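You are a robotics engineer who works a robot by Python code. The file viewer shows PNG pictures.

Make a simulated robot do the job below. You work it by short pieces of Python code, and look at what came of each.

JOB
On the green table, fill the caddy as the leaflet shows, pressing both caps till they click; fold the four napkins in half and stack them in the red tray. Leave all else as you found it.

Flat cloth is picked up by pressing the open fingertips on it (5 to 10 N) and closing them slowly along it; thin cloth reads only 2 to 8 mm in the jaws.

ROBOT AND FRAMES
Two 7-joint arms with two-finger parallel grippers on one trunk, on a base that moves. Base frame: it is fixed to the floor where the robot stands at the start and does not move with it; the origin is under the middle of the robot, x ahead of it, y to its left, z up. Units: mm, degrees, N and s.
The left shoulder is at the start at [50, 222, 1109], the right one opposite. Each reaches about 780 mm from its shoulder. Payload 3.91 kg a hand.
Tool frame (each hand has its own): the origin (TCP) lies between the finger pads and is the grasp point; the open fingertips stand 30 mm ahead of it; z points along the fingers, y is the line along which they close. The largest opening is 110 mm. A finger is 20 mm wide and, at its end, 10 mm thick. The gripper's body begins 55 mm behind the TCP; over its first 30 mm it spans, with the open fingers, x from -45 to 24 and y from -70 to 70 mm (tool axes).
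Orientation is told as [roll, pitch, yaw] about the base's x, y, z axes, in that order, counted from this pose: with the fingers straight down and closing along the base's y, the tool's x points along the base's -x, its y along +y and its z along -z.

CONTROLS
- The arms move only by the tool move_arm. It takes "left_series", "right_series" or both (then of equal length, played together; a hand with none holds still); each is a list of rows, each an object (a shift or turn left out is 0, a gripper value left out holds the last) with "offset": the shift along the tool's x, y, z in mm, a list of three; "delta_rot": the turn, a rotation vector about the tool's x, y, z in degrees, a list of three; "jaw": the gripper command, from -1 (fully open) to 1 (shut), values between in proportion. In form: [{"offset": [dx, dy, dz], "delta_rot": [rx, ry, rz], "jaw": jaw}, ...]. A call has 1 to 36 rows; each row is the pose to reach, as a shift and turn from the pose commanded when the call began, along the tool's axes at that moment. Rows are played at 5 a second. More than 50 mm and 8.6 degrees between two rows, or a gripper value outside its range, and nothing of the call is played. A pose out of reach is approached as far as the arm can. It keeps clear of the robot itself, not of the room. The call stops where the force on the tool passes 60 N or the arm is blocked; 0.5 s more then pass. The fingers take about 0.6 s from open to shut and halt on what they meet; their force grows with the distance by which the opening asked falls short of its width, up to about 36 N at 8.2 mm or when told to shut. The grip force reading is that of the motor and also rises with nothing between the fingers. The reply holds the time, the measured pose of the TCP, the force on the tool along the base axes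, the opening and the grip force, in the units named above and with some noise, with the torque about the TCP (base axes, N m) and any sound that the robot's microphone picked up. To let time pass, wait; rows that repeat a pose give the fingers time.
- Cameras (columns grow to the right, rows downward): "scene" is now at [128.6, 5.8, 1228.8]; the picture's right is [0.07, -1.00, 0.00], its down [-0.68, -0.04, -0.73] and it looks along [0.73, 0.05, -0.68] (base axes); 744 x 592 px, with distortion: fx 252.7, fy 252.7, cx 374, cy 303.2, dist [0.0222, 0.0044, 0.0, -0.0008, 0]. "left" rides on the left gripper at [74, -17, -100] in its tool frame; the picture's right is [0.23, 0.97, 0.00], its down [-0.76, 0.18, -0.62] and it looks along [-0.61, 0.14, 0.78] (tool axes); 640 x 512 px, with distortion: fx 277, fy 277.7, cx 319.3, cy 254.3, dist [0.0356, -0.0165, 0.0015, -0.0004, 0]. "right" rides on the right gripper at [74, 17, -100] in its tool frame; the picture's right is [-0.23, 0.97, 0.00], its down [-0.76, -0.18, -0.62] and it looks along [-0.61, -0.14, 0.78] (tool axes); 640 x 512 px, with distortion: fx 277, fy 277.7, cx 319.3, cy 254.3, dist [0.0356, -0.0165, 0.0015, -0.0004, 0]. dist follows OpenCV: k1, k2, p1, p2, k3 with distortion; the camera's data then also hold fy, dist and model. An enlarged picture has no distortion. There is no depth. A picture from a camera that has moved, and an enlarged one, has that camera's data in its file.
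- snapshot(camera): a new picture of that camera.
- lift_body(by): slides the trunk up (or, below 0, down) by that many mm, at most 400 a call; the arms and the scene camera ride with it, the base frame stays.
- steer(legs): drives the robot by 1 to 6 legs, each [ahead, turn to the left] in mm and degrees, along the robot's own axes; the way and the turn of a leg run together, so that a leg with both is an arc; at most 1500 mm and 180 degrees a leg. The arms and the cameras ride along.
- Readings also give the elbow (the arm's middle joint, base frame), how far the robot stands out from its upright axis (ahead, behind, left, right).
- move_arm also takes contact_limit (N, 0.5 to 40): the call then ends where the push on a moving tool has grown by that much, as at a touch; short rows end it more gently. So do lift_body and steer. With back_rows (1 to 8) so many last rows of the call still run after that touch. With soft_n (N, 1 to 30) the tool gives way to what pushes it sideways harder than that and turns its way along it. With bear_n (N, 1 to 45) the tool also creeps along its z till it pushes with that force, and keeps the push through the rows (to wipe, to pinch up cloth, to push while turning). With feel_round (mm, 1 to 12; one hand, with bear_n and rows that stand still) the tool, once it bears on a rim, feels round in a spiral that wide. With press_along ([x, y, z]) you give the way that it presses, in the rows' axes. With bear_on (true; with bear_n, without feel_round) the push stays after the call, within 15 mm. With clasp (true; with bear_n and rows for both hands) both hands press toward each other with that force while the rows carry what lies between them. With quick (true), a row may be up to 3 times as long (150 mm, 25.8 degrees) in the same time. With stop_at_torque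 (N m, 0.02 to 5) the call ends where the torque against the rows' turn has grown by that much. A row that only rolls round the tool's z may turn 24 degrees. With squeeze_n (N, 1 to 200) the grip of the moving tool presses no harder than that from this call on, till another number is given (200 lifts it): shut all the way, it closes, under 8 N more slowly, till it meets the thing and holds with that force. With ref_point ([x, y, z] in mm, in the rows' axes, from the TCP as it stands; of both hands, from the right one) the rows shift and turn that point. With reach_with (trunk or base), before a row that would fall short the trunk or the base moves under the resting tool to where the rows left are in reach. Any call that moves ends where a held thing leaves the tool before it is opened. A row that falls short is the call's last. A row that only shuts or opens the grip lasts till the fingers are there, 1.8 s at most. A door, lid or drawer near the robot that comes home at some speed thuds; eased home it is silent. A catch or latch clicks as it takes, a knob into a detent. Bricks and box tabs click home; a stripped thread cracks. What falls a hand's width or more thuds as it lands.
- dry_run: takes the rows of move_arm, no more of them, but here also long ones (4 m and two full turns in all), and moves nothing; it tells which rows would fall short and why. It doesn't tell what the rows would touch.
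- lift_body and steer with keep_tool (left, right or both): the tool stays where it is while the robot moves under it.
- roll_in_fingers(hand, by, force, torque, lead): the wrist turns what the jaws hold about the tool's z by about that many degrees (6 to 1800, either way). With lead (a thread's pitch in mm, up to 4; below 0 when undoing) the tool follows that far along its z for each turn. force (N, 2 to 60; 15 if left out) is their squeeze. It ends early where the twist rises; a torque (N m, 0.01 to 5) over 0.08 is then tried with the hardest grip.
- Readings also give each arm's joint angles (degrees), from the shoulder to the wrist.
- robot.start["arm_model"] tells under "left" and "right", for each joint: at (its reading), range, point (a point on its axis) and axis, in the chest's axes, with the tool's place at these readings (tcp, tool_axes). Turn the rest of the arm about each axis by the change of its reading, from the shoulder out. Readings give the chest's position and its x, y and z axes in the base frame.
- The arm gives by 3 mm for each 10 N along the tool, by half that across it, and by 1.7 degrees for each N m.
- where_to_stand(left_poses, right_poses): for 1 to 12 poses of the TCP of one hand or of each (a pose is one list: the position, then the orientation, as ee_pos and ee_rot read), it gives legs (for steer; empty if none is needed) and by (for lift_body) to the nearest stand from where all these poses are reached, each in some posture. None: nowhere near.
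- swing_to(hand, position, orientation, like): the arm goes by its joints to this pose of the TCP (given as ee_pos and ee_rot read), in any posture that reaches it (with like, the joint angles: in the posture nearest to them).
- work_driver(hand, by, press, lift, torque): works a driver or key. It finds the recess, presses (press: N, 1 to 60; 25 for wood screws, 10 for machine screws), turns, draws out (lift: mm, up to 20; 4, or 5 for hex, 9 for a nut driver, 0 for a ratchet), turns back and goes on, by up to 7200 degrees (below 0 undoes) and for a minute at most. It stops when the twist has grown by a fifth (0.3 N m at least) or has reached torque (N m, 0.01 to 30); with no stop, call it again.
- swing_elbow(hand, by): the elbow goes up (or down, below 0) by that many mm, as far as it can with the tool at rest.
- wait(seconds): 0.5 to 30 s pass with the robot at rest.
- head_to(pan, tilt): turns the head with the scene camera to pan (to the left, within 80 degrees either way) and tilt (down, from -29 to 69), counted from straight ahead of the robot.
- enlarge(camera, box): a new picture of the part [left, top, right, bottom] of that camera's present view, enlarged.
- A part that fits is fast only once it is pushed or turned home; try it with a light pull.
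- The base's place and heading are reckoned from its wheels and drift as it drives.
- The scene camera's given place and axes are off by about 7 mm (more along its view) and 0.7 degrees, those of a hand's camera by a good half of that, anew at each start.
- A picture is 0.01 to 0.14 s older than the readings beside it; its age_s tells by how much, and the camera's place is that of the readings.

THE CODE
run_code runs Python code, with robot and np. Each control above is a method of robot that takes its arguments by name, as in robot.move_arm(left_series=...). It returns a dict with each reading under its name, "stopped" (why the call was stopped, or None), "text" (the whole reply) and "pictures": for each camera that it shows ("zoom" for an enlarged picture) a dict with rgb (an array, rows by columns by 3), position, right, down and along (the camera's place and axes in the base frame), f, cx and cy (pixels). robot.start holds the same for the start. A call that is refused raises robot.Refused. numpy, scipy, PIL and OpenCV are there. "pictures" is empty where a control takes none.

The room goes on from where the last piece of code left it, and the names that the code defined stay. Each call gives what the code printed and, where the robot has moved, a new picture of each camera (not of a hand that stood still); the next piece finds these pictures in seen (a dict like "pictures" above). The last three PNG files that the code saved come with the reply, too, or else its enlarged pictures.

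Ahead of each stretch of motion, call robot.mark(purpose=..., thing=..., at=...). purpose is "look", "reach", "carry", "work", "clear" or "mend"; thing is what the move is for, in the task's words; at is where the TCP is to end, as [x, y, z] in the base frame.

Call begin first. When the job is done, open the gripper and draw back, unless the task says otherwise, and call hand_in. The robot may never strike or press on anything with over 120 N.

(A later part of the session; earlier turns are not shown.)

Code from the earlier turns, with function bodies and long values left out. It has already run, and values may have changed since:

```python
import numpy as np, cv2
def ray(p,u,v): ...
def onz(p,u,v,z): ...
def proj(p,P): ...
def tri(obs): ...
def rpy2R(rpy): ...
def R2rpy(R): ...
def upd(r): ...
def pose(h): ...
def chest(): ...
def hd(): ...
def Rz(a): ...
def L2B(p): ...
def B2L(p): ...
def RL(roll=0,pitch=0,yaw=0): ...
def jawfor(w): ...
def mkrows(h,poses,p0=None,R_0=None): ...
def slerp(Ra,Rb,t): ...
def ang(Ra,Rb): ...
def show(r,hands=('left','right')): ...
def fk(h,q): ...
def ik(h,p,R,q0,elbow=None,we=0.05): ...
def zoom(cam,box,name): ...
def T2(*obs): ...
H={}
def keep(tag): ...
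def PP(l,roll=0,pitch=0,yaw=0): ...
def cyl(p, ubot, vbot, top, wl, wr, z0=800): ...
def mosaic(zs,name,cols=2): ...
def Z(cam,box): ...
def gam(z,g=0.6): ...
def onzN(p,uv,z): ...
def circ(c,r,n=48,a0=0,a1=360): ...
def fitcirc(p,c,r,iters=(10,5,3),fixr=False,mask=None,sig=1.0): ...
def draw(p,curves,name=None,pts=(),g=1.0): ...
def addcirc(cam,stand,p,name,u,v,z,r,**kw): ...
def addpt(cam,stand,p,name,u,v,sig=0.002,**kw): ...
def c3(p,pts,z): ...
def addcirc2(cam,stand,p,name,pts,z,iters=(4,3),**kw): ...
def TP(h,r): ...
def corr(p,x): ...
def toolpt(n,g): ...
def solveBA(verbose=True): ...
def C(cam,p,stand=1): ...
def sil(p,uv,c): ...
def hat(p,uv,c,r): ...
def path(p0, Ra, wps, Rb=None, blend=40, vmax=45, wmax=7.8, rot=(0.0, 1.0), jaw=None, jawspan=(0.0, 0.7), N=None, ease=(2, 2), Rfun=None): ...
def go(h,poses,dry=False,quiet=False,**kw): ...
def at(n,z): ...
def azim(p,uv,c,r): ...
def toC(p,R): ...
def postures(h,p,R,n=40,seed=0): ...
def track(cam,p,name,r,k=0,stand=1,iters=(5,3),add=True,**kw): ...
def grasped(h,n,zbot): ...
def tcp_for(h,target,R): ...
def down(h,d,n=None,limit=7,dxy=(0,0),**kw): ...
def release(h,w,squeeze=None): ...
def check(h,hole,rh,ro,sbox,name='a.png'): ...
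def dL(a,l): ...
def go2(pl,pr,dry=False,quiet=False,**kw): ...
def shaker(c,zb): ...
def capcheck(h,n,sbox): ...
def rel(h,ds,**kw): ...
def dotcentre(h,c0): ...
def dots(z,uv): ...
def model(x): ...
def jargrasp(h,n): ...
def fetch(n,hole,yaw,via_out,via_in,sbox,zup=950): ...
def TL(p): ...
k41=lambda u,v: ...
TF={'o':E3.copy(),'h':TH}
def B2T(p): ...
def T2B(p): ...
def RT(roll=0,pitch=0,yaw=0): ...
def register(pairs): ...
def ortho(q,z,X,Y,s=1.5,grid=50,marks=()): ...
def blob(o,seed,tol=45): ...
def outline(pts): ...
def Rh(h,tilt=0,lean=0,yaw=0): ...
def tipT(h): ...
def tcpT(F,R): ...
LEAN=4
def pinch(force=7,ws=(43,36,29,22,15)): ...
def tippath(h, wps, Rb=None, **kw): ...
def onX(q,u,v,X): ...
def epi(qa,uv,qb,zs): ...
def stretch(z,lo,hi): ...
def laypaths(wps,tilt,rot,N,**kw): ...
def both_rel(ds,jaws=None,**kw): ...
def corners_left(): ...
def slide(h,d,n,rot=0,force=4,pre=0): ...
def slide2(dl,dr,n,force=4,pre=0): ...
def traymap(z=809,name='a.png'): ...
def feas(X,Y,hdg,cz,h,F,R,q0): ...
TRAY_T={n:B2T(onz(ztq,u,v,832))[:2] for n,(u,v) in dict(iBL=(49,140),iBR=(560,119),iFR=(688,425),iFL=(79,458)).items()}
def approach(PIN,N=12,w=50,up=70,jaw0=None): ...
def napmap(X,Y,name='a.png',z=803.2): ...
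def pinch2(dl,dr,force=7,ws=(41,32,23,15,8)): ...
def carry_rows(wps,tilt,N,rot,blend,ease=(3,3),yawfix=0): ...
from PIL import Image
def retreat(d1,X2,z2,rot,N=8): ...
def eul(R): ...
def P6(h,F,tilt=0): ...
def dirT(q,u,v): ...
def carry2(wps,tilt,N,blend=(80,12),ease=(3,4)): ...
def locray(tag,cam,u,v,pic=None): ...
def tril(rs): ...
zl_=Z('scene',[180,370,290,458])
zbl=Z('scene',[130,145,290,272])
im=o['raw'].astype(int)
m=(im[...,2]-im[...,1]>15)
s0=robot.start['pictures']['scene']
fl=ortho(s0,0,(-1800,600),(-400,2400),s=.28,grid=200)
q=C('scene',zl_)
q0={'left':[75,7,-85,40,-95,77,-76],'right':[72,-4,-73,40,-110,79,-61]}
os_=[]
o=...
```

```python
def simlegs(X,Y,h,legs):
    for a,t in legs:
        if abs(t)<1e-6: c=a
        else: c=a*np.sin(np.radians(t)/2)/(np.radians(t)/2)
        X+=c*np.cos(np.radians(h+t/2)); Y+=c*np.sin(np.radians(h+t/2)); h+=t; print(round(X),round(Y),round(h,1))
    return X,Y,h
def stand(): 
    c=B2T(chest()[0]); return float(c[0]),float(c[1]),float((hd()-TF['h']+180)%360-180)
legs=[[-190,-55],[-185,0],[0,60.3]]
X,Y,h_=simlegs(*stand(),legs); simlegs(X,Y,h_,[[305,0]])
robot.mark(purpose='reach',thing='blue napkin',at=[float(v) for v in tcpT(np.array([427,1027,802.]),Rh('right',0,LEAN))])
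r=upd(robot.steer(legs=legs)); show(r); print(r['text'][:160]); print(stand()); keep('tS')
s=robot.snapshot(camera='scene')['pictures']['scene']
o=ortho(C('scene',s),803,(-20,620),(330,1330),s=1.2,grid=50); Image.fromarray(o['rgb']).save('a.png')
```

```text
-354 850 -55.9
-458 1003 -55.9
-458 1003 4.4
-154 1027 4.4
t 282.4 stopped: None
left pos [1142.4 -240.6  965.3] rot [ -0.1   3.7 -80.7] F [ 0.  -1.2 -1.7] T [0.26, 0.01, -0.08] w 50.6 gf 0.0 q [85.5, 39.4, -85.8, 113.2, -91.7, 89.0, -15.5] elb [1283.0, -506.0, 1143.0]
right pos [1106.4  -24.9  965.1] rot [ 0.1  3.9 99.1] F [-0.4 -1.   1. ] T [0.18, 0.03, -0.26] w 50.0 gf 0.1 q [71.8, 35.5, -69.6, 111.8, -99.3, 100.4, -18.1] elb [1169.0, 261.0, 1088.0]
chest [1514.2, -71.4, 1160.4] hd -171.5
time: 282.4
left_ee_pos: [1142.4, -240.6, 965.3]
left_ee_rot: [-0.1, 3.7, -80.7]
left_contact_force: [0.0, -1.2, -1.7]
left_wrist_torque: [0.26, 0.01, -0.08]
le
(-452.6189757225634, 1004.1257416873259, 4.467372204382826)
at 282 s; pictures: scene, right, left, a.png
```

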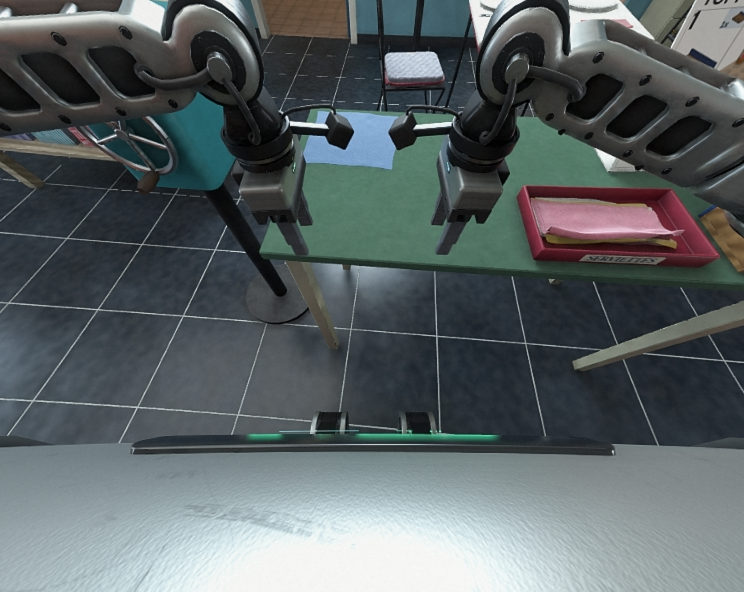

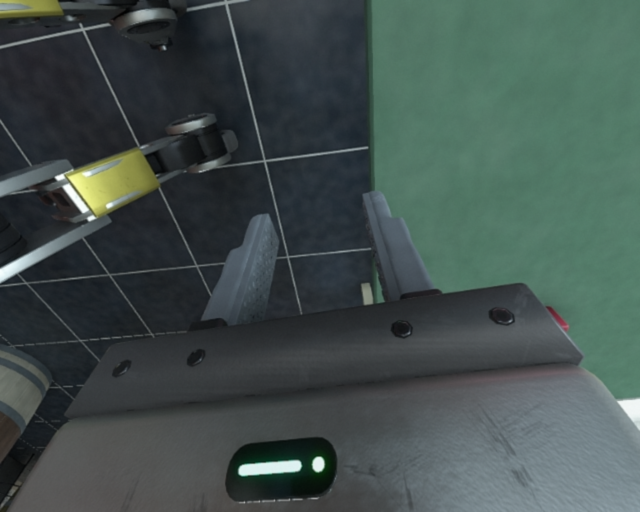

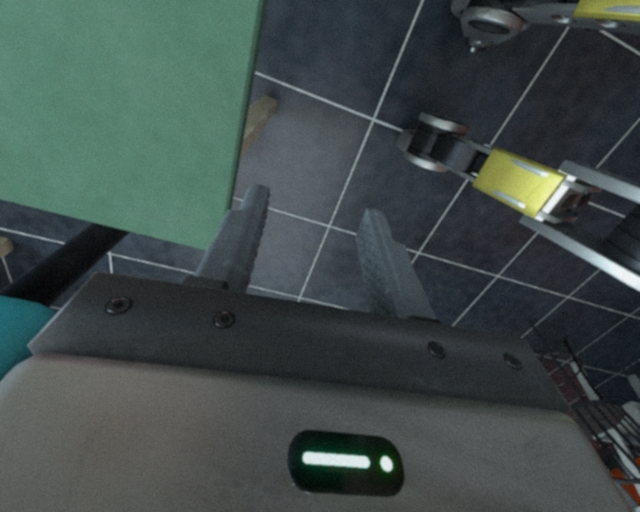

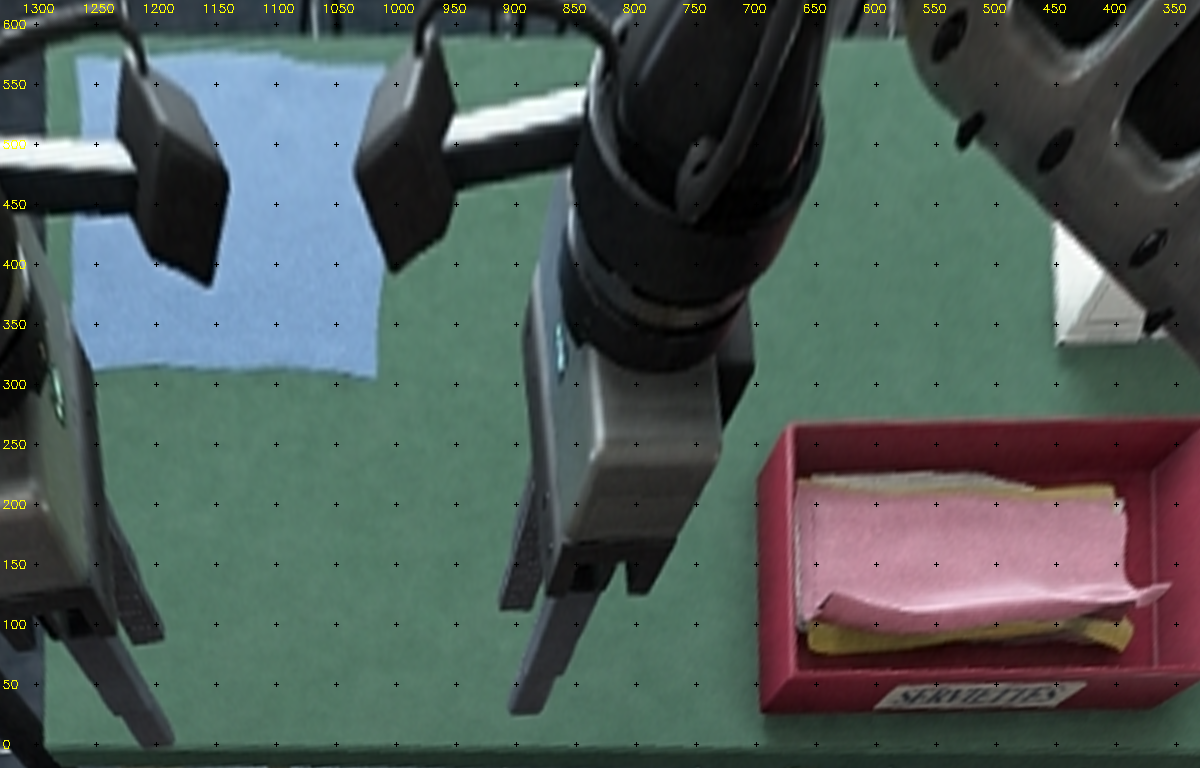

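```python
a,b=H['t256']['scene'],H['tS']['scene']
for n,u1,u2 in (('crank',(133,176),(143,187)),('hub',(117,115),(123,131)),('body low corner',(207,189),(210,191)),('wheel right',(166,155),(177,158))):
    P,e=tri([(C('scene',a),*u1),(C('scene',b),*u2)]); print(n,B2T(P),e)
P,e=tri([(C('scene',b),276,300),(C('scene',b),276,300)]) if False else (onz(C('scene',b),278,297,10),0); print('post foot',B2T(P))
print('knee L',tril([locray('tS','left',398,140),locray('tS','scene',329,412)]))
print('knee R',tril([locray('tS','right',237,140),locray('tS','scene',417,412)]))
print('knee L out',tril([locray('tS','left',420,163),locray('tS','scene',311,425)]))
for h in ('left','right'): print(h,B2L(np.array(r[h+'_elbow'])))
```

```text
crank [-123.8  718.8 1288.7] [8.5, 8.5]
hub [-132.3  715.8 1280.4] [5.9, 5.9]
body low corner [-140.5  719.3 1303.2] [8.9, 8.9]
wheel right [-134.6  720.9 1288.6] [7.6, 7.6]
post foot [ 612.3 1283.4   10. ]
knee L (array([ 434., -133.,  382.]), [3.2, 3.2])
knee R (array([ 407., -416.,  393.]), [4.4, 4.4])
knee L out (array([ 397., -101.,  462.]), [3.5, 3.5])
left [ 292.6  395.9 1143. ]
right [ 292.5 -379.6 1088. ]
at 282 s; pictures: none, as the robot has not moved
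```

```python
keep('tS')
for cam in ('scene','left','right'): H['tS'][cam]=robot.snapshot(camera=cam)['pictures'][cam]
a,b=H['t256']['scene'],H['tS']['scene']
for n,u1,u2 in (('crank',(133,176),(143,187)),('hub',(117,115),(123,131)),('body low corner',(207,189),(210,191)),('wheel right',(166,155),(177,158))):
    P,e=tri([(C('scene',a),*u1),(C('scene',b),*u2)]); print(n,B2T(P),e)
print('post foot',B2T(onz(C('scene',b),278,297,10)))
print('knee L',tril([locray('tS','left',398,140),locray('tS','scene',329,412)]))
print('knee R',tril([locray('tS','right',237,140),locray('tS','scene',417,412)]))
print('knee L out',tril([locray('tS','left',420,163),locray('tS','scene',311,425)]))
```

```text
crank [ 136.7 1590.9  831.8] [1.4, 1.4]
hub [ 199.9 1591.8  925. ] [5.4, 5.4]
body low corner [ 242.  1526.3  747.2] [0.9, 0.9]
wheel right [ 201.7 1516.6  868. ] [1.1, 1.1]
post foot [ 301.4 1597.5   10. ]
knee L (array([183., 147., 375.]), [3.0, 3.0])
knee R (array([ 182., -140.,  383.]), [4.2, 4.2])
knee L out (array([143., 174., 456.]), [3.7, 3.7])
at 282 s; pictures: none, as the robot has not moved
```

```python
X0,Y0,h0=stand(); D=297.; dv=np.array([D*np.cos(np.radians(h0)),D*np.sin(np.radians(h0)),0])
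pp={h:tippath(h,[np.array(F,float)-dv],Rh(h,0,LEAN),N=8,ease=(3,3)) for h,F in (('left',[420,1242,875]),('right',[414,1029,875]))}
assert 'every' in go2(pp['left'],pp['right'],dry=True)
robot.mark(purpose='reach',thing='blue napkin',at=[float(v) for v in tcpT(np.array([427,1029,802.]),Rh('right',0,LEAN))])
r=go2(pp['left'],pp['right']); print('elbow after drive',B2T(np.array(r['left_elbow']))+dv)
if (B2T(np.array(r['left_elbow']))+dv)[1]<1400:
    r=upd(robot.steer(legs=[[D,0]])); show(r); print(r['text'][:200]); print(stand(),tipT('left'),tipT('right'))
    os_=napmap(442,1136)
```

```text
8 rows: every row is in reach
t 284.5 stopped: None
left pos [ 954.4 -327.8  904.9] rot [  0.3   4.  -86.1] F [-0.1 -0.1 -1.1] T [0.14, 0.01, -0.04] w 50.6 gf 0.0 q [81.6, 20.2, -86.3, 49.3, -92.7, 84.0, -65.8] elb [1230.0, -424.0, 1120.0]
right pos [ 945.1 -111.4  905.7] rot [ 0.   4.1 94. ] F [-0.6  0.3  1. ] T [0.05, 0.07, -0.37] w 50.0 gf 0.1 q [76.1, 6.4, -74.6, 50.3, -106.5, 88.6, -43.8] elb [1143.0, 112.0, 1094.0]
>> left joints allow a turn about the tool's z of: [100.0, -230.0]
>> right joints allow a turn about the tool's z of: [220.0, -130.0]
chest [1514.3, -71.7, 1160.4] hd -171.5
local [591.5 170.8 904.9] [568.8 -44.6 905.7]
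elbow after drive [ 151.5 1359.2 1120. ]
t 290.8 stopped: stopped in leg 1: the robot was blocked (the scanner: something stands in the base's way); the commanded pose is now the measured one
left pos [ 691.4 -364.2  904.9] rot [  0.2   3.9 -86.3] F [-0.4  0.  -0.3] T [0.02, -0.09, -0.02] w 50.6 gf 0.1 q [81.6, 20.3, -86.4, 49.5, -92.8, 84.0, -65.7] elb [967.0, -461.0, 1120.0]
right pos [ 683.1 -147.3  904.7] rot [ 0.   4.1 93.7] F [-0.4 -0.3  0.6] T [-0.05, 0.0, -0.15] w 50.0 gf 0.0 q [76.0, 6.4, -74.7, 50.4, -106.6, 88.4, -43.6] elb [882.0, 75.0, 1094.0]
>> stops so far: 1
>> stopped in leg 1: the robot was blocked (the scanner: something stands in the base's way); the commanded pose is now the measured one
chest [1252.4, -110.1, 1160.4] hd -171.8
time: 290.8
left_ee_pos: [691.4, -364.2, 904.9]
left_ee_rot: [0.2, 3.9, -86.3]
left_contact_force: [-0.4, 0.0, -0.3]
left_wrist_torque: [0.02, -0.09, -0.02]
left_grip_width: 50.6
left_gripper_force: 0
(-188.76007641842378, 1024.5073819061079, 4.241293353586457) [ 388.5 1236.9  875. ] [ 381.8 1024.1  874.8]
at 291 s; pictures: scene, right, left, a.png
```

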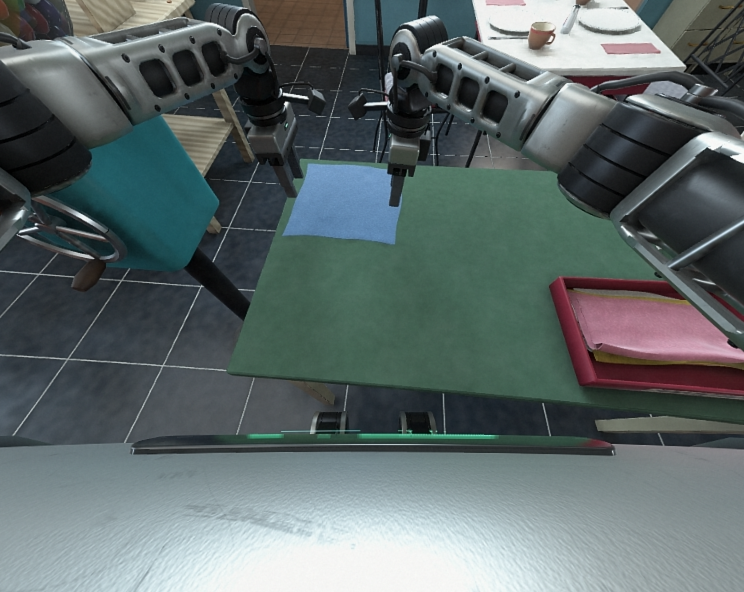

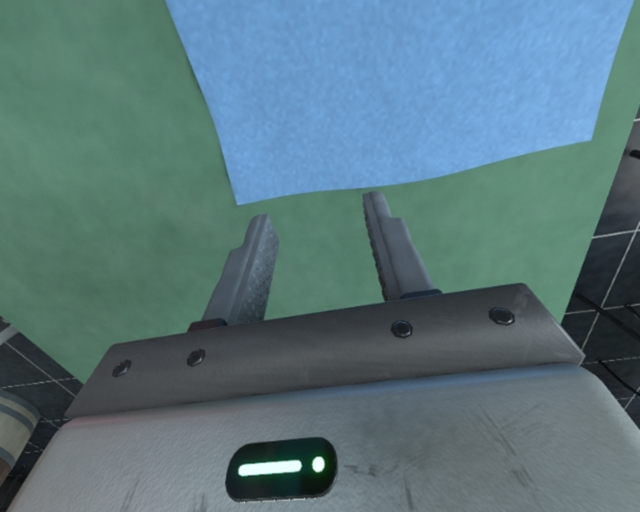

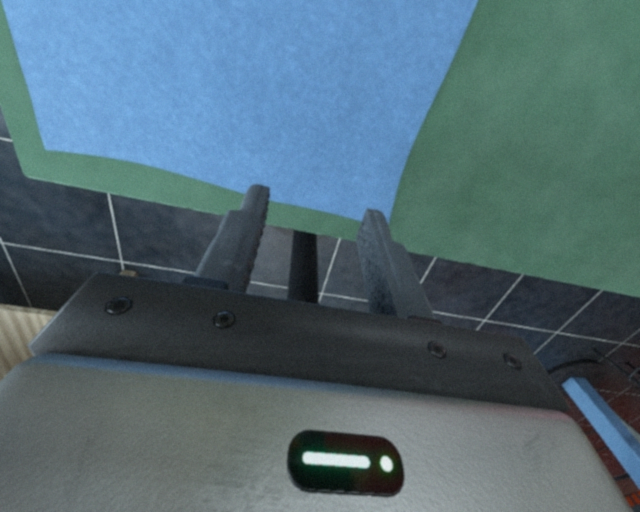

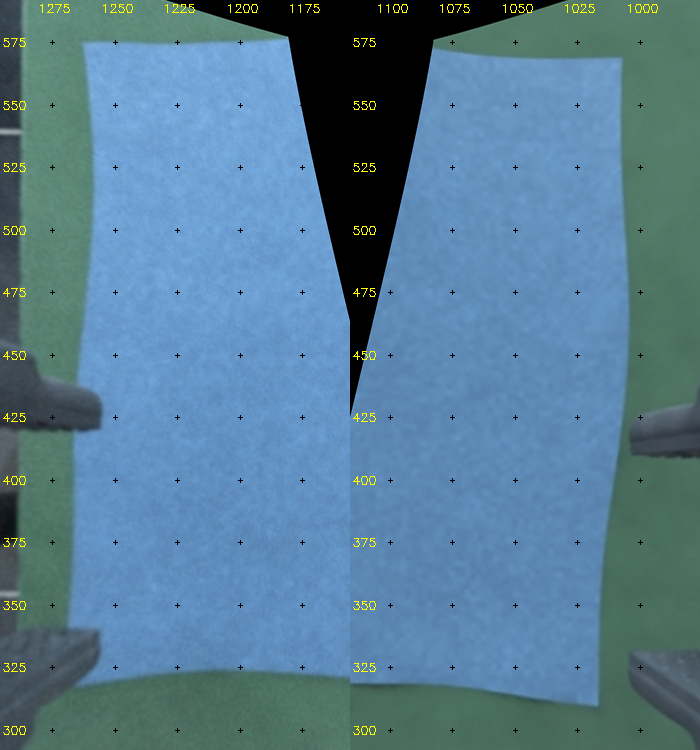

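```python
PIN={'left':[357,1246,807],'right':[347,1037,807]}
pp={h:tippath(h,[F],Rh(h,0,LEAN),N=5,ease=(2,3)) for h,F in PIN.items()}
go2(pp['left'],pp['right'],dry=True)
PIN2={'left':[436,1242,802],'right':[428,1029,802]}
pq={h:tippath(h,[F],Rh(h,0,LEAN),N=5,ease=(2,3)) for h,F in PIN2.items()}
go2(pq['left'],pq['right'],dry=True)
```

```text
5 rows: every row is in reach
5 rows: left hand would fall short: row 4, 5 (row 4: the arm is stretched; short by 19.0 mm and 0.0 degrees; no clear posture reaches the last pose from here; it does with the base 100.0 mm ahead and 0.0 to the left; it does with the tool turned by [-2.0, 30.0, 2.0] degrees about the base axes; with reach_with the robot looks for a place from which the rows are in reach)
right hand would fall short: row 4, 5 (row 4: the arm is stretched; short by 16.0 mm and 0.0 degrees; the last pose is in reach with the trunk moved by -150.0 mm; with reach_with the robot looks for a place from which the rows are in reach)
at 291 s; pictures: scene
```

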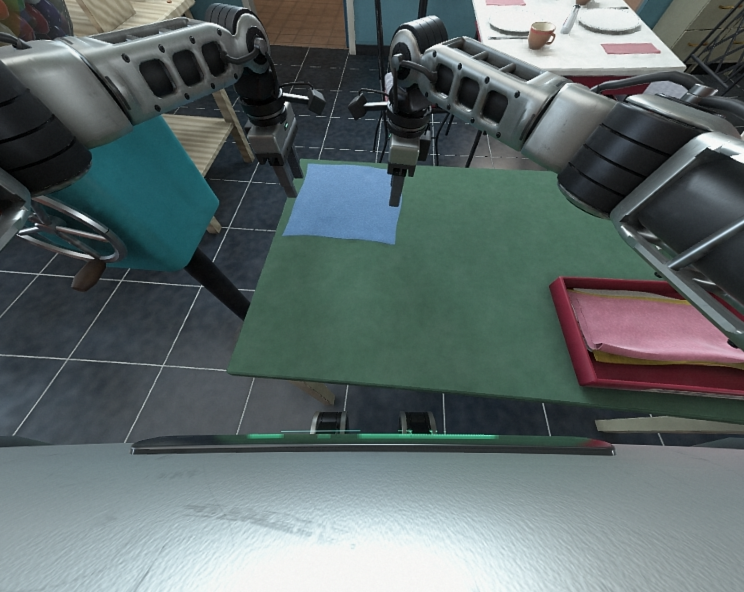

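```python
PIN={'left':[367,1244,805],'right':[359,1039,806]}
pp={h:tippath(h,[F],Rh(h,0,LEAN),N=5,ease=(2,3),jaw=(jawfor(50),jawfor(40)),jawspan=(0,.4)) for h,F in PIN.items()}
assert 'every' in go2(pp['left'],pp['right'],dry=True)
robot.mark(purpose='reach',thing='blue napkin',at=[float(v) for v in pp['right'][-1][0]])
r=go2(pp['left'],pp['right'],quiet=True); print(tipT('left'),tipT('right'))
robot.mark(purpose='work',thing='blue napkin: slide it into reach',at=[float(v) for v in tcpT(np.array([274,1039,802.]),Rh('right',0,LEAN))])
pp={}
for h in ('left','right'):
    p,R=pose(h); pp[h]=[(p,R)]*4+[(p+Rz(TF['h'])@np.array([-85.*k,0,0]),R) for k in (.06,.18,.34,.5,.66,.82,.94,1.)]
r=go2(pp['left'],pp['right'],bear_n=6); print(tipT('left'),tipT('right'))
os_=napmap(357,1136)
```

```text
5 rows: every row is in reach
[ 367.1 1243.9  804.7] [ 359.5 1038.7  805.2]
t 295.2 stopped: None
left pos [ 795.1 -362.3  831.5] rot [ -0.4   4.1 -86.1] F [-5.8 -0.1  7.3] T [-0.15, -0.17, -0.04] w 38.9 gf 0.0 q [72.4, 38.4, -90.1, 84.4, -100.1, 74.8, -47.6] elb [1027.0, -538.0, 1086.0]
right pos [ 789.8 -156.2  832.7] rot [ 0.3  4.2 94.2] F [-3.7 -0.9  5.3] T [0.13, 0.1, -0.14] w 39.7 gf 0.2 q [65.0, 15.4, -80.5, 80.1, -112.7, 84.1, -23.0] elb [899.0, 124.0, 1040.0]
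>> left joints allow a turn about the tool's z of: [120.0, -220.0]
>> right joints allow a turn about the tool's z of: [220.0, -150.0]
>> stops so far: 1
chest [1252.5, -109.9, 1160.4] hd -171.8
local [488.8 184.3 831.5] [464.6 -20.4 832.7]
[ 285.2 1242.1  801.6] [ 276.1 1040.5  802.8]
at 295 s; pictures: scene, right, left, a.png
```

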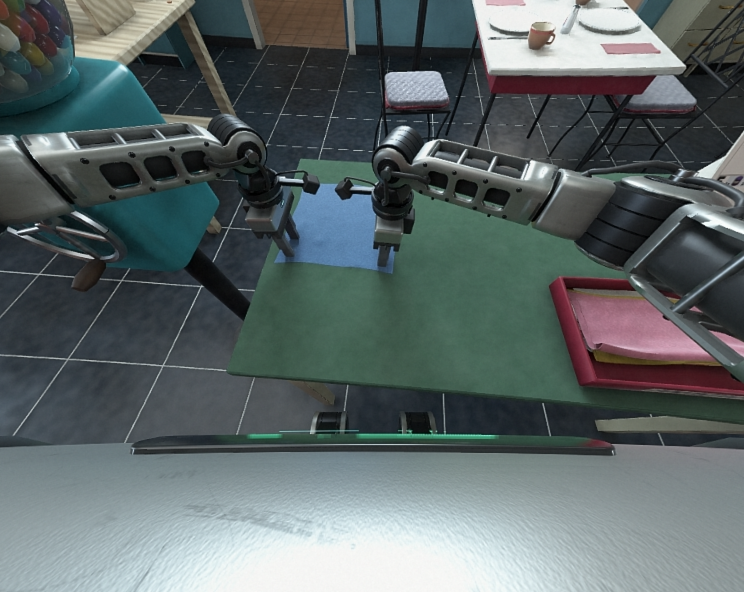

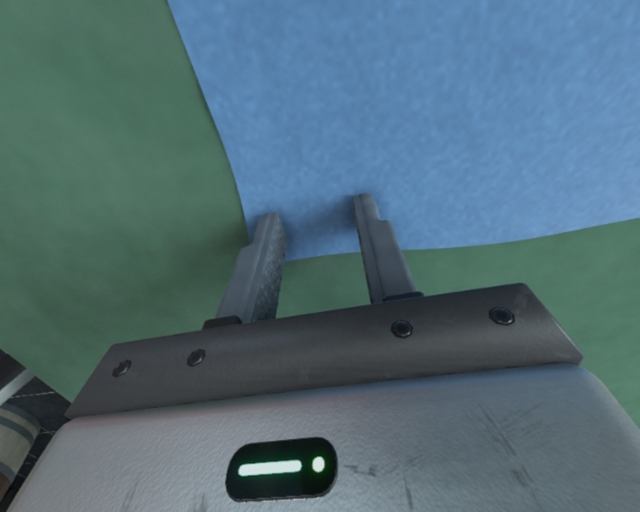

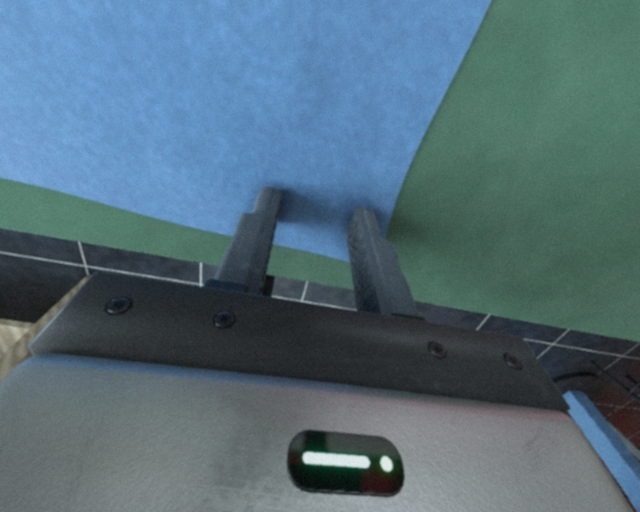

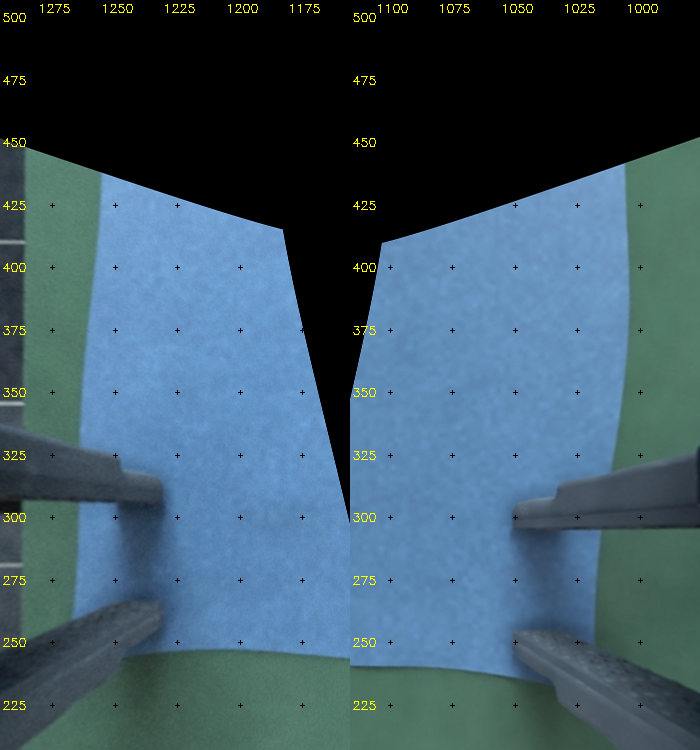

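```python
PIN={'left':[383.5,1237.5,810],'right':[374,1028,810]}
pp={}
for h,F in PIN.items():
    F0=tipT(h); F=np.array(F,float)
    pp[h]=tippath(h,[F0+[1,0,22],F+[-12,0,14],F],Rh(h,0,LEAN),N=8,blend=12,ease=(2,3),jaw=(jawfor(40),jawfor(50)),jawspan=(.25,.6))
print([tuple(np.round(B2T(p+R@[0,0,30])).astype(int).tolist()) for p,R,j in pp['right']])
assert 'every' in go2(pp['left'],pp['right'],dry=True)
robot.mark(purpose='reach',thing='blue napkin',at=[float(v) for v in pp['right'][-1][0]])
r=go2(pp['left'],pp['right']); print(tipT('left'),tipT('right'))
os_=napmap(367,1134)
```

```text
[(276, 1040, 810), (282, 1040, 823), (303, 1037, 825), (325, 1033, 824), (346, 1030, 824), (362, 1028, 821), (370, 1028, 814), (374, 1028, 810)]
8 rows: every row is in reach
t 297.3 stopped: None
left pos [ 699.7 -364.9  834.7] rot [  0.2   4.  -86.1] F [-0.3 -0.4 -0.6] T [0.08, 0.02, 0.03] w 50.4 gf 0.1 q [74.7, 19.2, -87.3, 46.8, -95.1, 77.0, -67.0] elb [971.0, -455.0, 1085.0]
right pos [ 692.9 -149.3  836.5] rot [-0.3  4.  93.8] F [ 0.  -1.8  1.3] T [0.54, 0.01, -0.15] w 50.0 gf 0.1 q [70.4, 5.1, -78.3, 47.2, -107.9, 81.1, -44.7] elb [891.0, 69.0, 1064.0]
>> left joints allow a turn about the tool's z of: [100.0, -240.0]
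>> right joints allow a turn about the tool's z of: [220.0, -120.0]
>> stops so far: 1
chest [1252.4, -110.1, 1160.4] hd -171.8
local [583.5 173.  834.7] [559.3 -41.3 836.5]
[ 380.2 1238.1  804.8] [ 372.  1026.8  806.6]
at 297 s; pictures: scene, right, left, a.png
```

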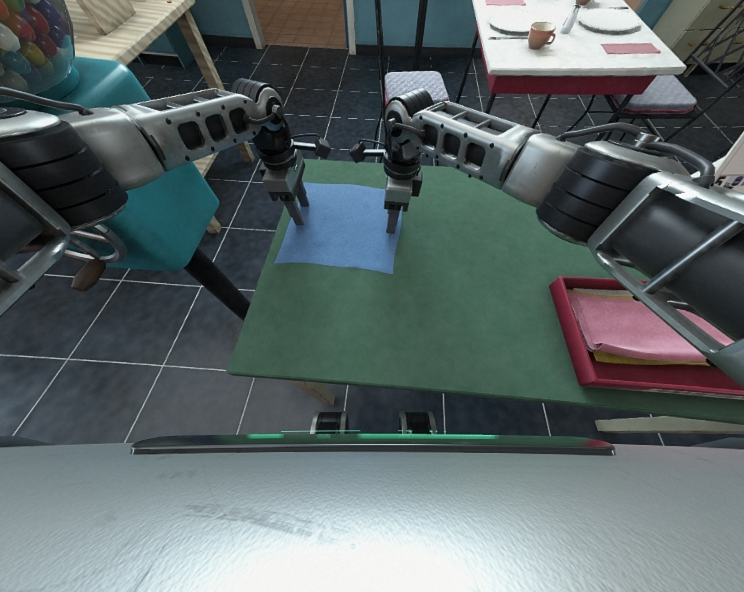

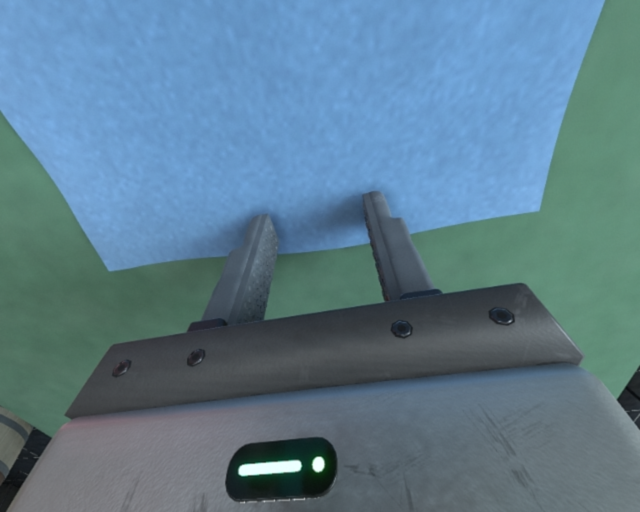

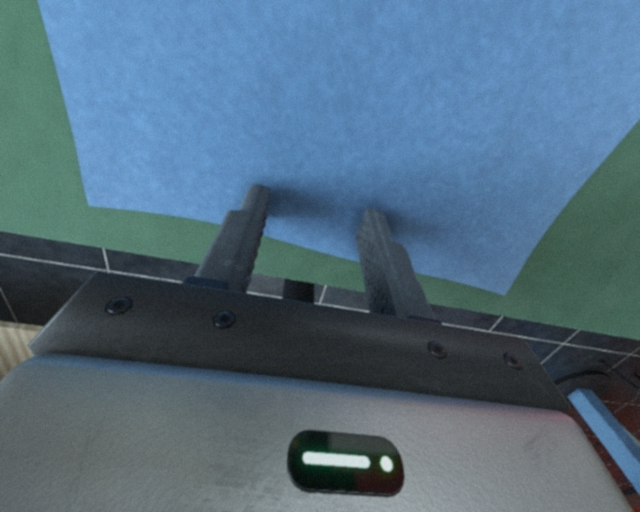

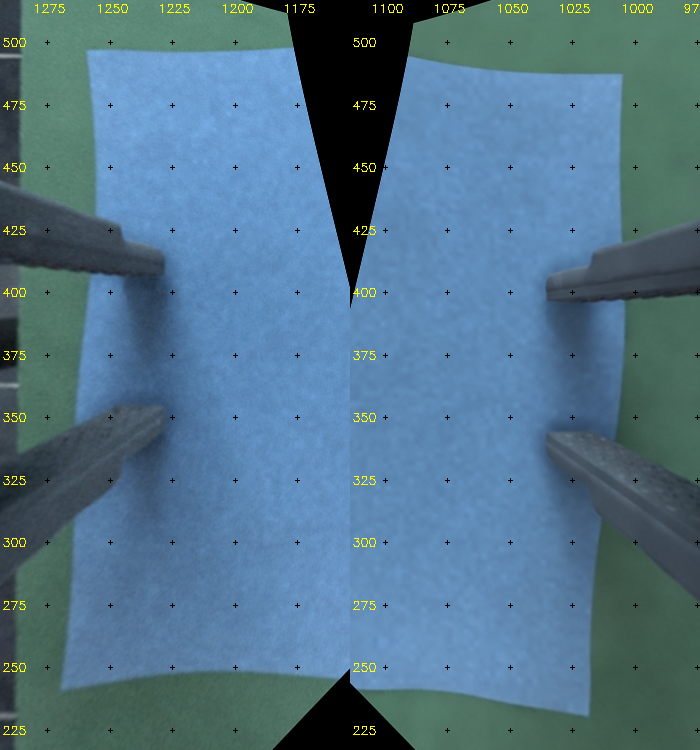

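```python
robot.mark(purpose='work',thing='blue napkin: pinch the midline',at=[float(v) for v in tcpT(np.array([372,1027,802.]),Rh('right',0,LEAN))])
rows=[{}]*5+[{'jaw':jawfor(w)} for w in (41,32,23,15,8)]+[{'jaw':1}]
r=upd(robot.move_arm(left_series=rows,right_series=rows,bear_n=7,squeeze_n=200)); show(r); print(tipT('left'),tipT('right'))
os_=napmap(367,1134)
```

```text
t 305.1 stopped: None
left pos [ 698.9 -364.4  831.4] rot [  0.    3.8 -85.8] F [ 0.4 -1.2  8.3] T [0.14, 0.24, -0.06] w 2.1 gf 18.2 q [74.4, 18.6, -87.5, 45.7, -95.4, 76.5, -67.1] elb [970.0, -452.0, 1084.0]
right pos [ 693.6 -150.3  832.6] rot [ 0.   3.7 94.1] F [-1.7  0.6  5.8] T [0.03, 0.07, -0.08] w 2.1 gf 18.9 q [70.2, 4.5, -78.7, 46.3, -108.2, 80.6, -45.1] elb [892.0, 66.0, 1063.0]
>> left joints allow a turn about the tool's z of: [100.0, -240.0]
>> right joints allow a turn about the tool's z of: [220.0, -120.0]
>> stops so far: 1
chest [1253.5, -109.8, 1160.4] hd -171.8
[ 381.1 1237.7  801.5] [ 371.5 1027.6  802.7]
at 305 s; pictures: scene, right, left, a.png
```

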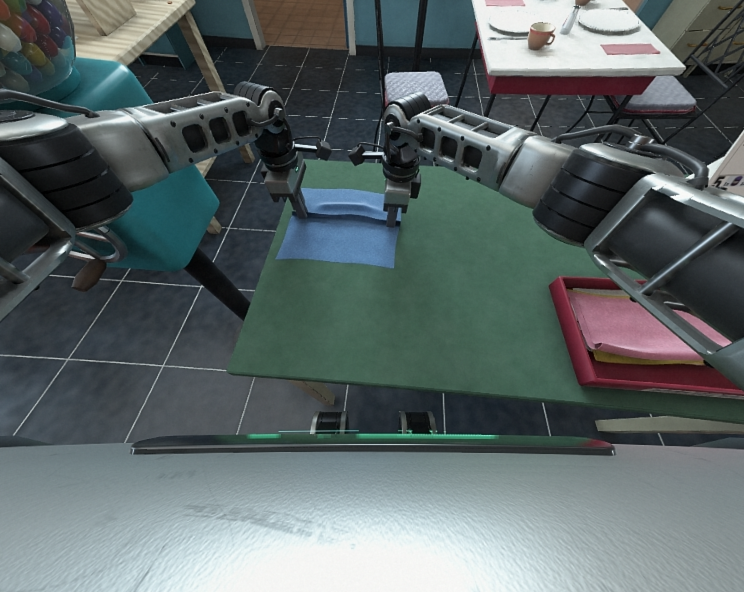

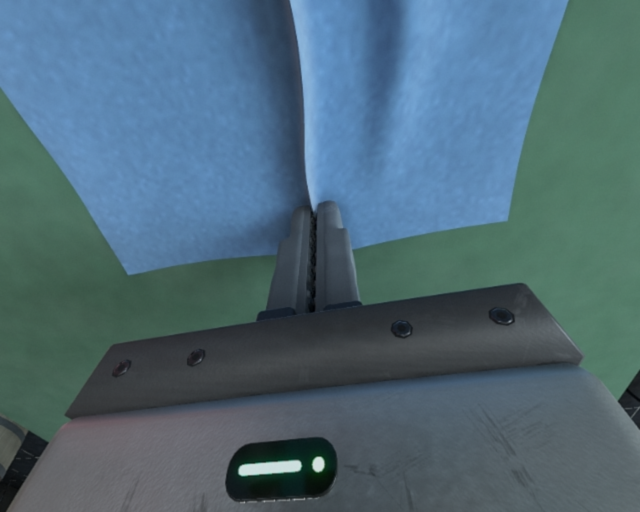

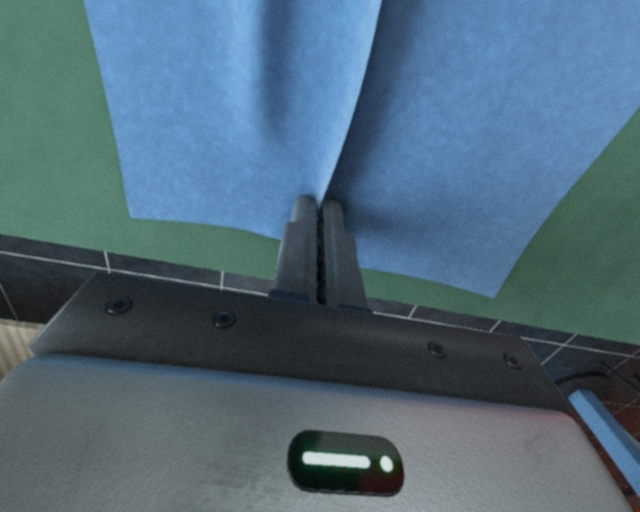

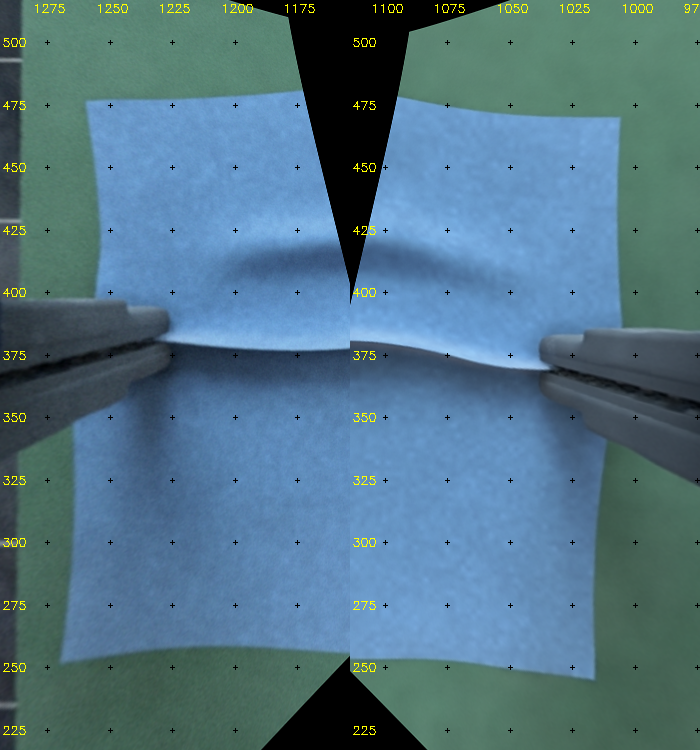

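```python
pp={}
for h in ('left','right'):
    F=tipT(h); pp[h]=tippath(h,[[F[0],F[1],935],[F[0]-40,F[1],992]],Rh(h,0,LEAN),N=12,blend=30,ease=(4,3))
assert 'every' in go2(pp['left'],pp['right'],dry=True)
robot.mark(purpose='carry',thing='blue napkin',at=[float(v) for v in pp['right'][-1][0]])
r=go2(pp['left'],pp['right']); print(tipT('left'),tipT('right'))
legs=[[-225,0],[0,-58],[280,28]]
X,Y,h_=simlegs(*stand(),legs)
for F,t in (([205,431,945],0),([190,431,915],0),([92,431,834],-15)):
    print([ (np.round(feas(X,Y,h_,1161,h,np.array(F,float)+[0,dy,0],Rh(h,t,LEAN),r[h+'_joint angles'])[0]).astype(int).tolist()) for h,dy in (('left',210),('right',0))])
z3=Z('scene',[220,80,440,255]); Image.fromarray(z3['rgb']).save('a.png')
```

```text
12 rows: every row is in reach
t 308.0 stopped: None
left pos [ 738.1 -362.7 1017.5] rot [  0.3   3.9 -85.8] F [-0.1  0.7 -1. ] T [0.02, -0.07, -0.11] w 1.9 gf 18.0 q [90.9, 30.7, -82.2, 70.8, -88.7, 96.1, -53.6] elb [991.0, -509.0, 1167.0]
right pos [ 732.1 -146.5 1019.2] rot [-0.2  4.2 93.7] F [-1.2 -1.4 -0.5] T [0.12, -0.06, -0.37] w 2.1 gf 19.4 q [85.0, 13.1, -71.8, 70.4, -98.3, 100.8, -29.8] elb [874.0, 109.0, 1141.0]
>> left joints allow a turn about the tool's z of: [110.0, -220.0]
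>> right joints allow a turn about the tool's z of: [200.0, -140.0]
>> stops so far: 1
chest [1252.4, -110.1, 1160.4] hd -171.8
local [ 545.2  176.3 1017.5] [ 520.2  -38.5 1019.2]
[ 341.7 1238.7  987.6] [ 332.7 1026.8  989.3]
-413 1008 4.2
-413 1008 -53.8
-200 831 -25.8
[[86, 17, -84, 91, -95, 91, 9], [81, 32, -73, 73, -98, 98, -76]]
[[82, 16, -85, 93, -99, 89, 12], [77, 35, -74, 77, -98, 95, -75]]
[[64, 6, -90, 107, -130, 100, 33], [64, 62, -80, 111, -109, 66, -66]]
at 309 s; pictures: scene, right, left, a.png
```

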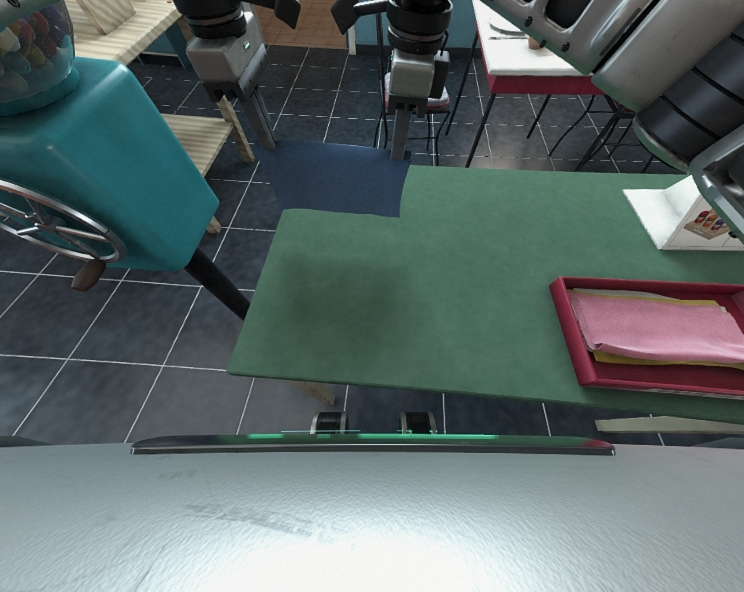

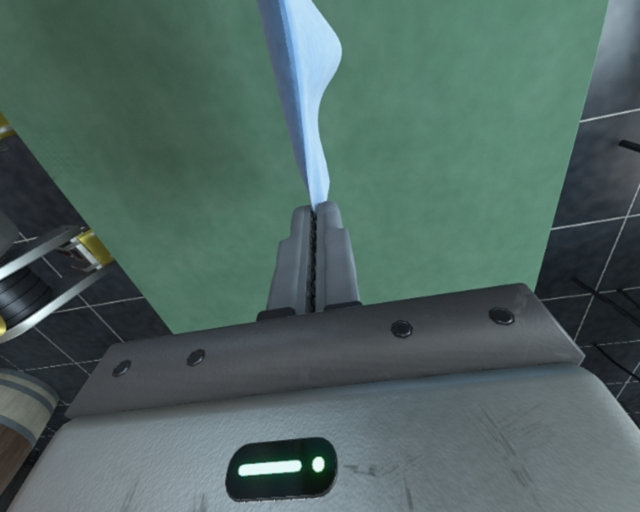

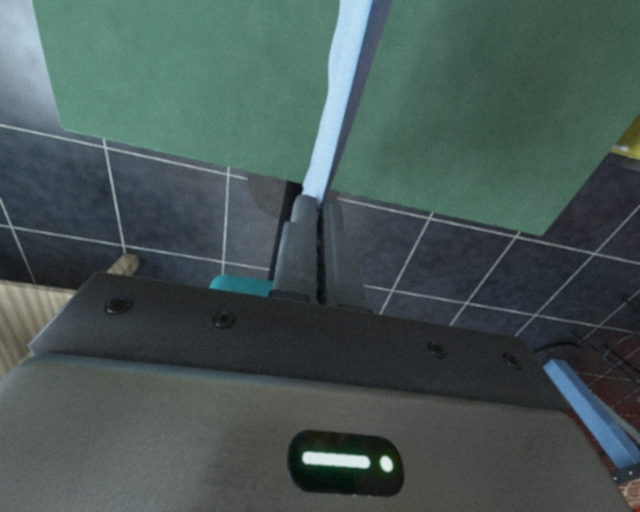

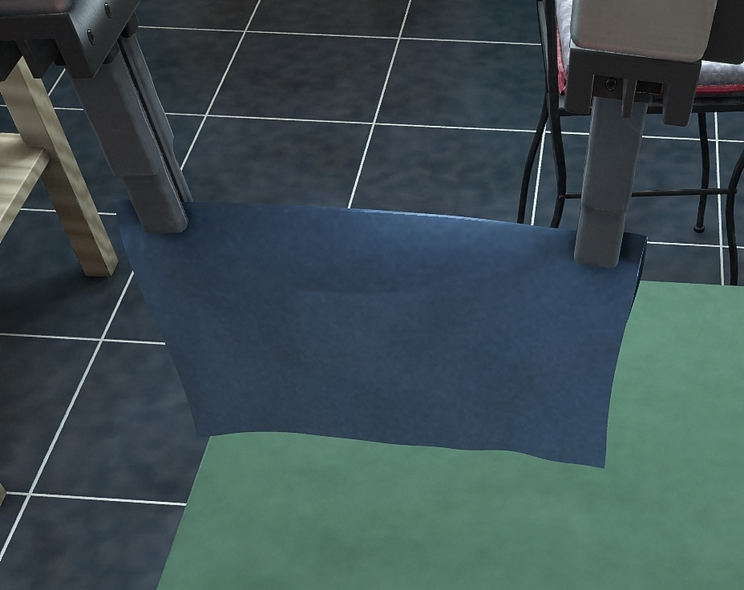

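```python
legs=[[-225,0],[0,-58],[275,28]]
robot.mark(purpose='carry',thing='blue napkin',at=[float(v) for v in tcpT(np.array([95,431,835.]),Rh('right',-15,LEAN))])
r=upd(robot.steer(legs=legs)); show(r); print(r['text'][:200]); print(stand(),tipT('left'),tipT('right'))
zt=Z('scene',[300,190,620,444]); q=C('scene',zt)
im=zt['rgb'].copy()
for n in ('iBL','iBR','iFR','iFL'):
    uv=proj(q,T2B([*TRAY_T[n][:2],832]))[0]; print(n,uv); cv2.drawMarker(im,(int(uv[0]),int(uv[1])),(0,255,255),0,7)
Image.fromarray(im).save('a.png')
```

```text
t 315.7 stopped: None
left pos [ 684.1  124.2 1016.6] rot [   0.4    4.  -116.6] F [-0.9 -0.9 -1.2] T [0.33, -0.22, 0.01] w 1.9 gf 18.1 q [90.8, 30.8, -82.1, 71.0, -88.6, 96.0, -53.7] elb [827.0, -131.0, 1167.0]
right pos [ 787.7  313.4 1018.6] rot [-0.2  4.1 63.2] F [-0.3  0.   0.5] T [0.15, 0.05, -0.35] w 2.1 gf 18.6 q [85.0, 13.0, -71.8, 70.1, -98.3, 100.7, -29.9] elb [1040.0, 461.0, 1141.0]
>> stops so far: 1
chest [1254.6, 80.1, 1160.3] hd 157.7
time: 315.7
left_ee_pos: [684.1, 124.2, 1016.6]
left_ee_rot: [0.4, 4.0, -116.6]
left_contact_force: [-0.9, -0.9, -1.2]
left_wrist_torque: [0.33, -0.22, 0.01]
left_grip_width: 1.9
left_gripper_force: 1
(-204.1949832384524, 834.9219297968888, -26.325103014183924) [360.6 749.5 986.7] [246.3 571.6 988.7]
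iBL [106.7 145.7]
iBR [400.7  31.4]
iFR [534.2 168.6]
iFL [206.2 327.1]
at 316 s; pictures: scene, right, left, a.png
```

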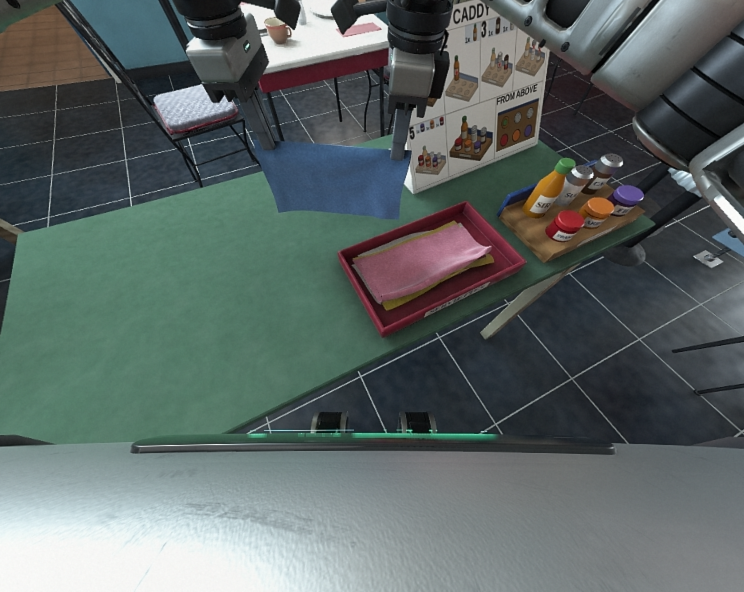

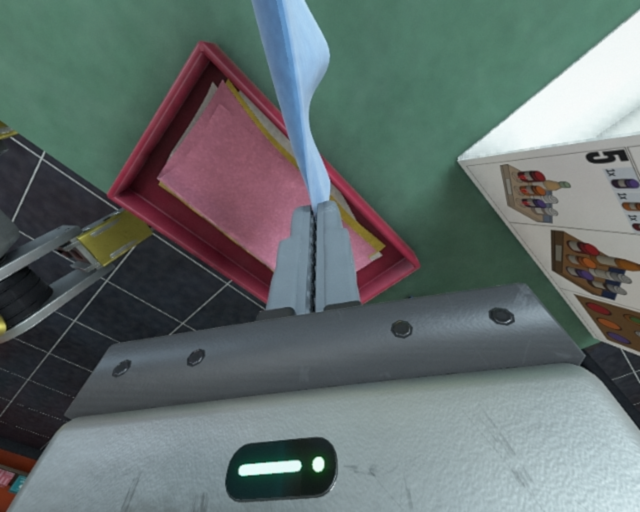

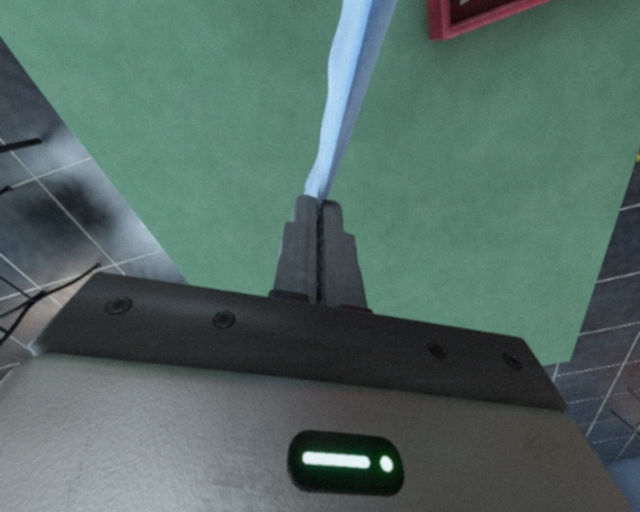

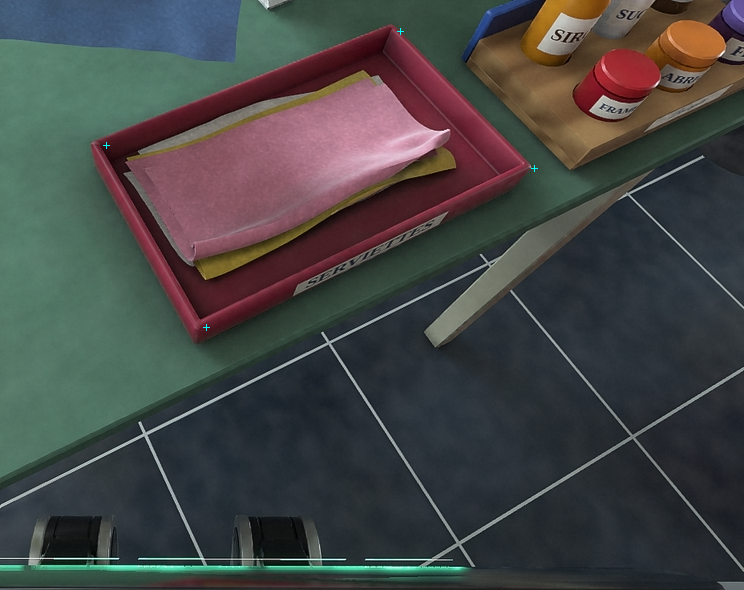

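```python
zt=Z('scene',[330,190,535,353]); q=C('scene',zt)
for n in ('iBL','iBR','iFR','iFL'): print(n,proj(q,T2B([*TRAY_T[n][:2],832]))[0])
zr=Z('right',[90,20,440,300])
mosaic([zt,zr],'a.png')
```

```text
iBL [ 53.5 227.3]
iBR [510.2  49.7]
iFR [717.4 262.9]
iFL [208. 509.]
at 317 s; pictures: a.png
```

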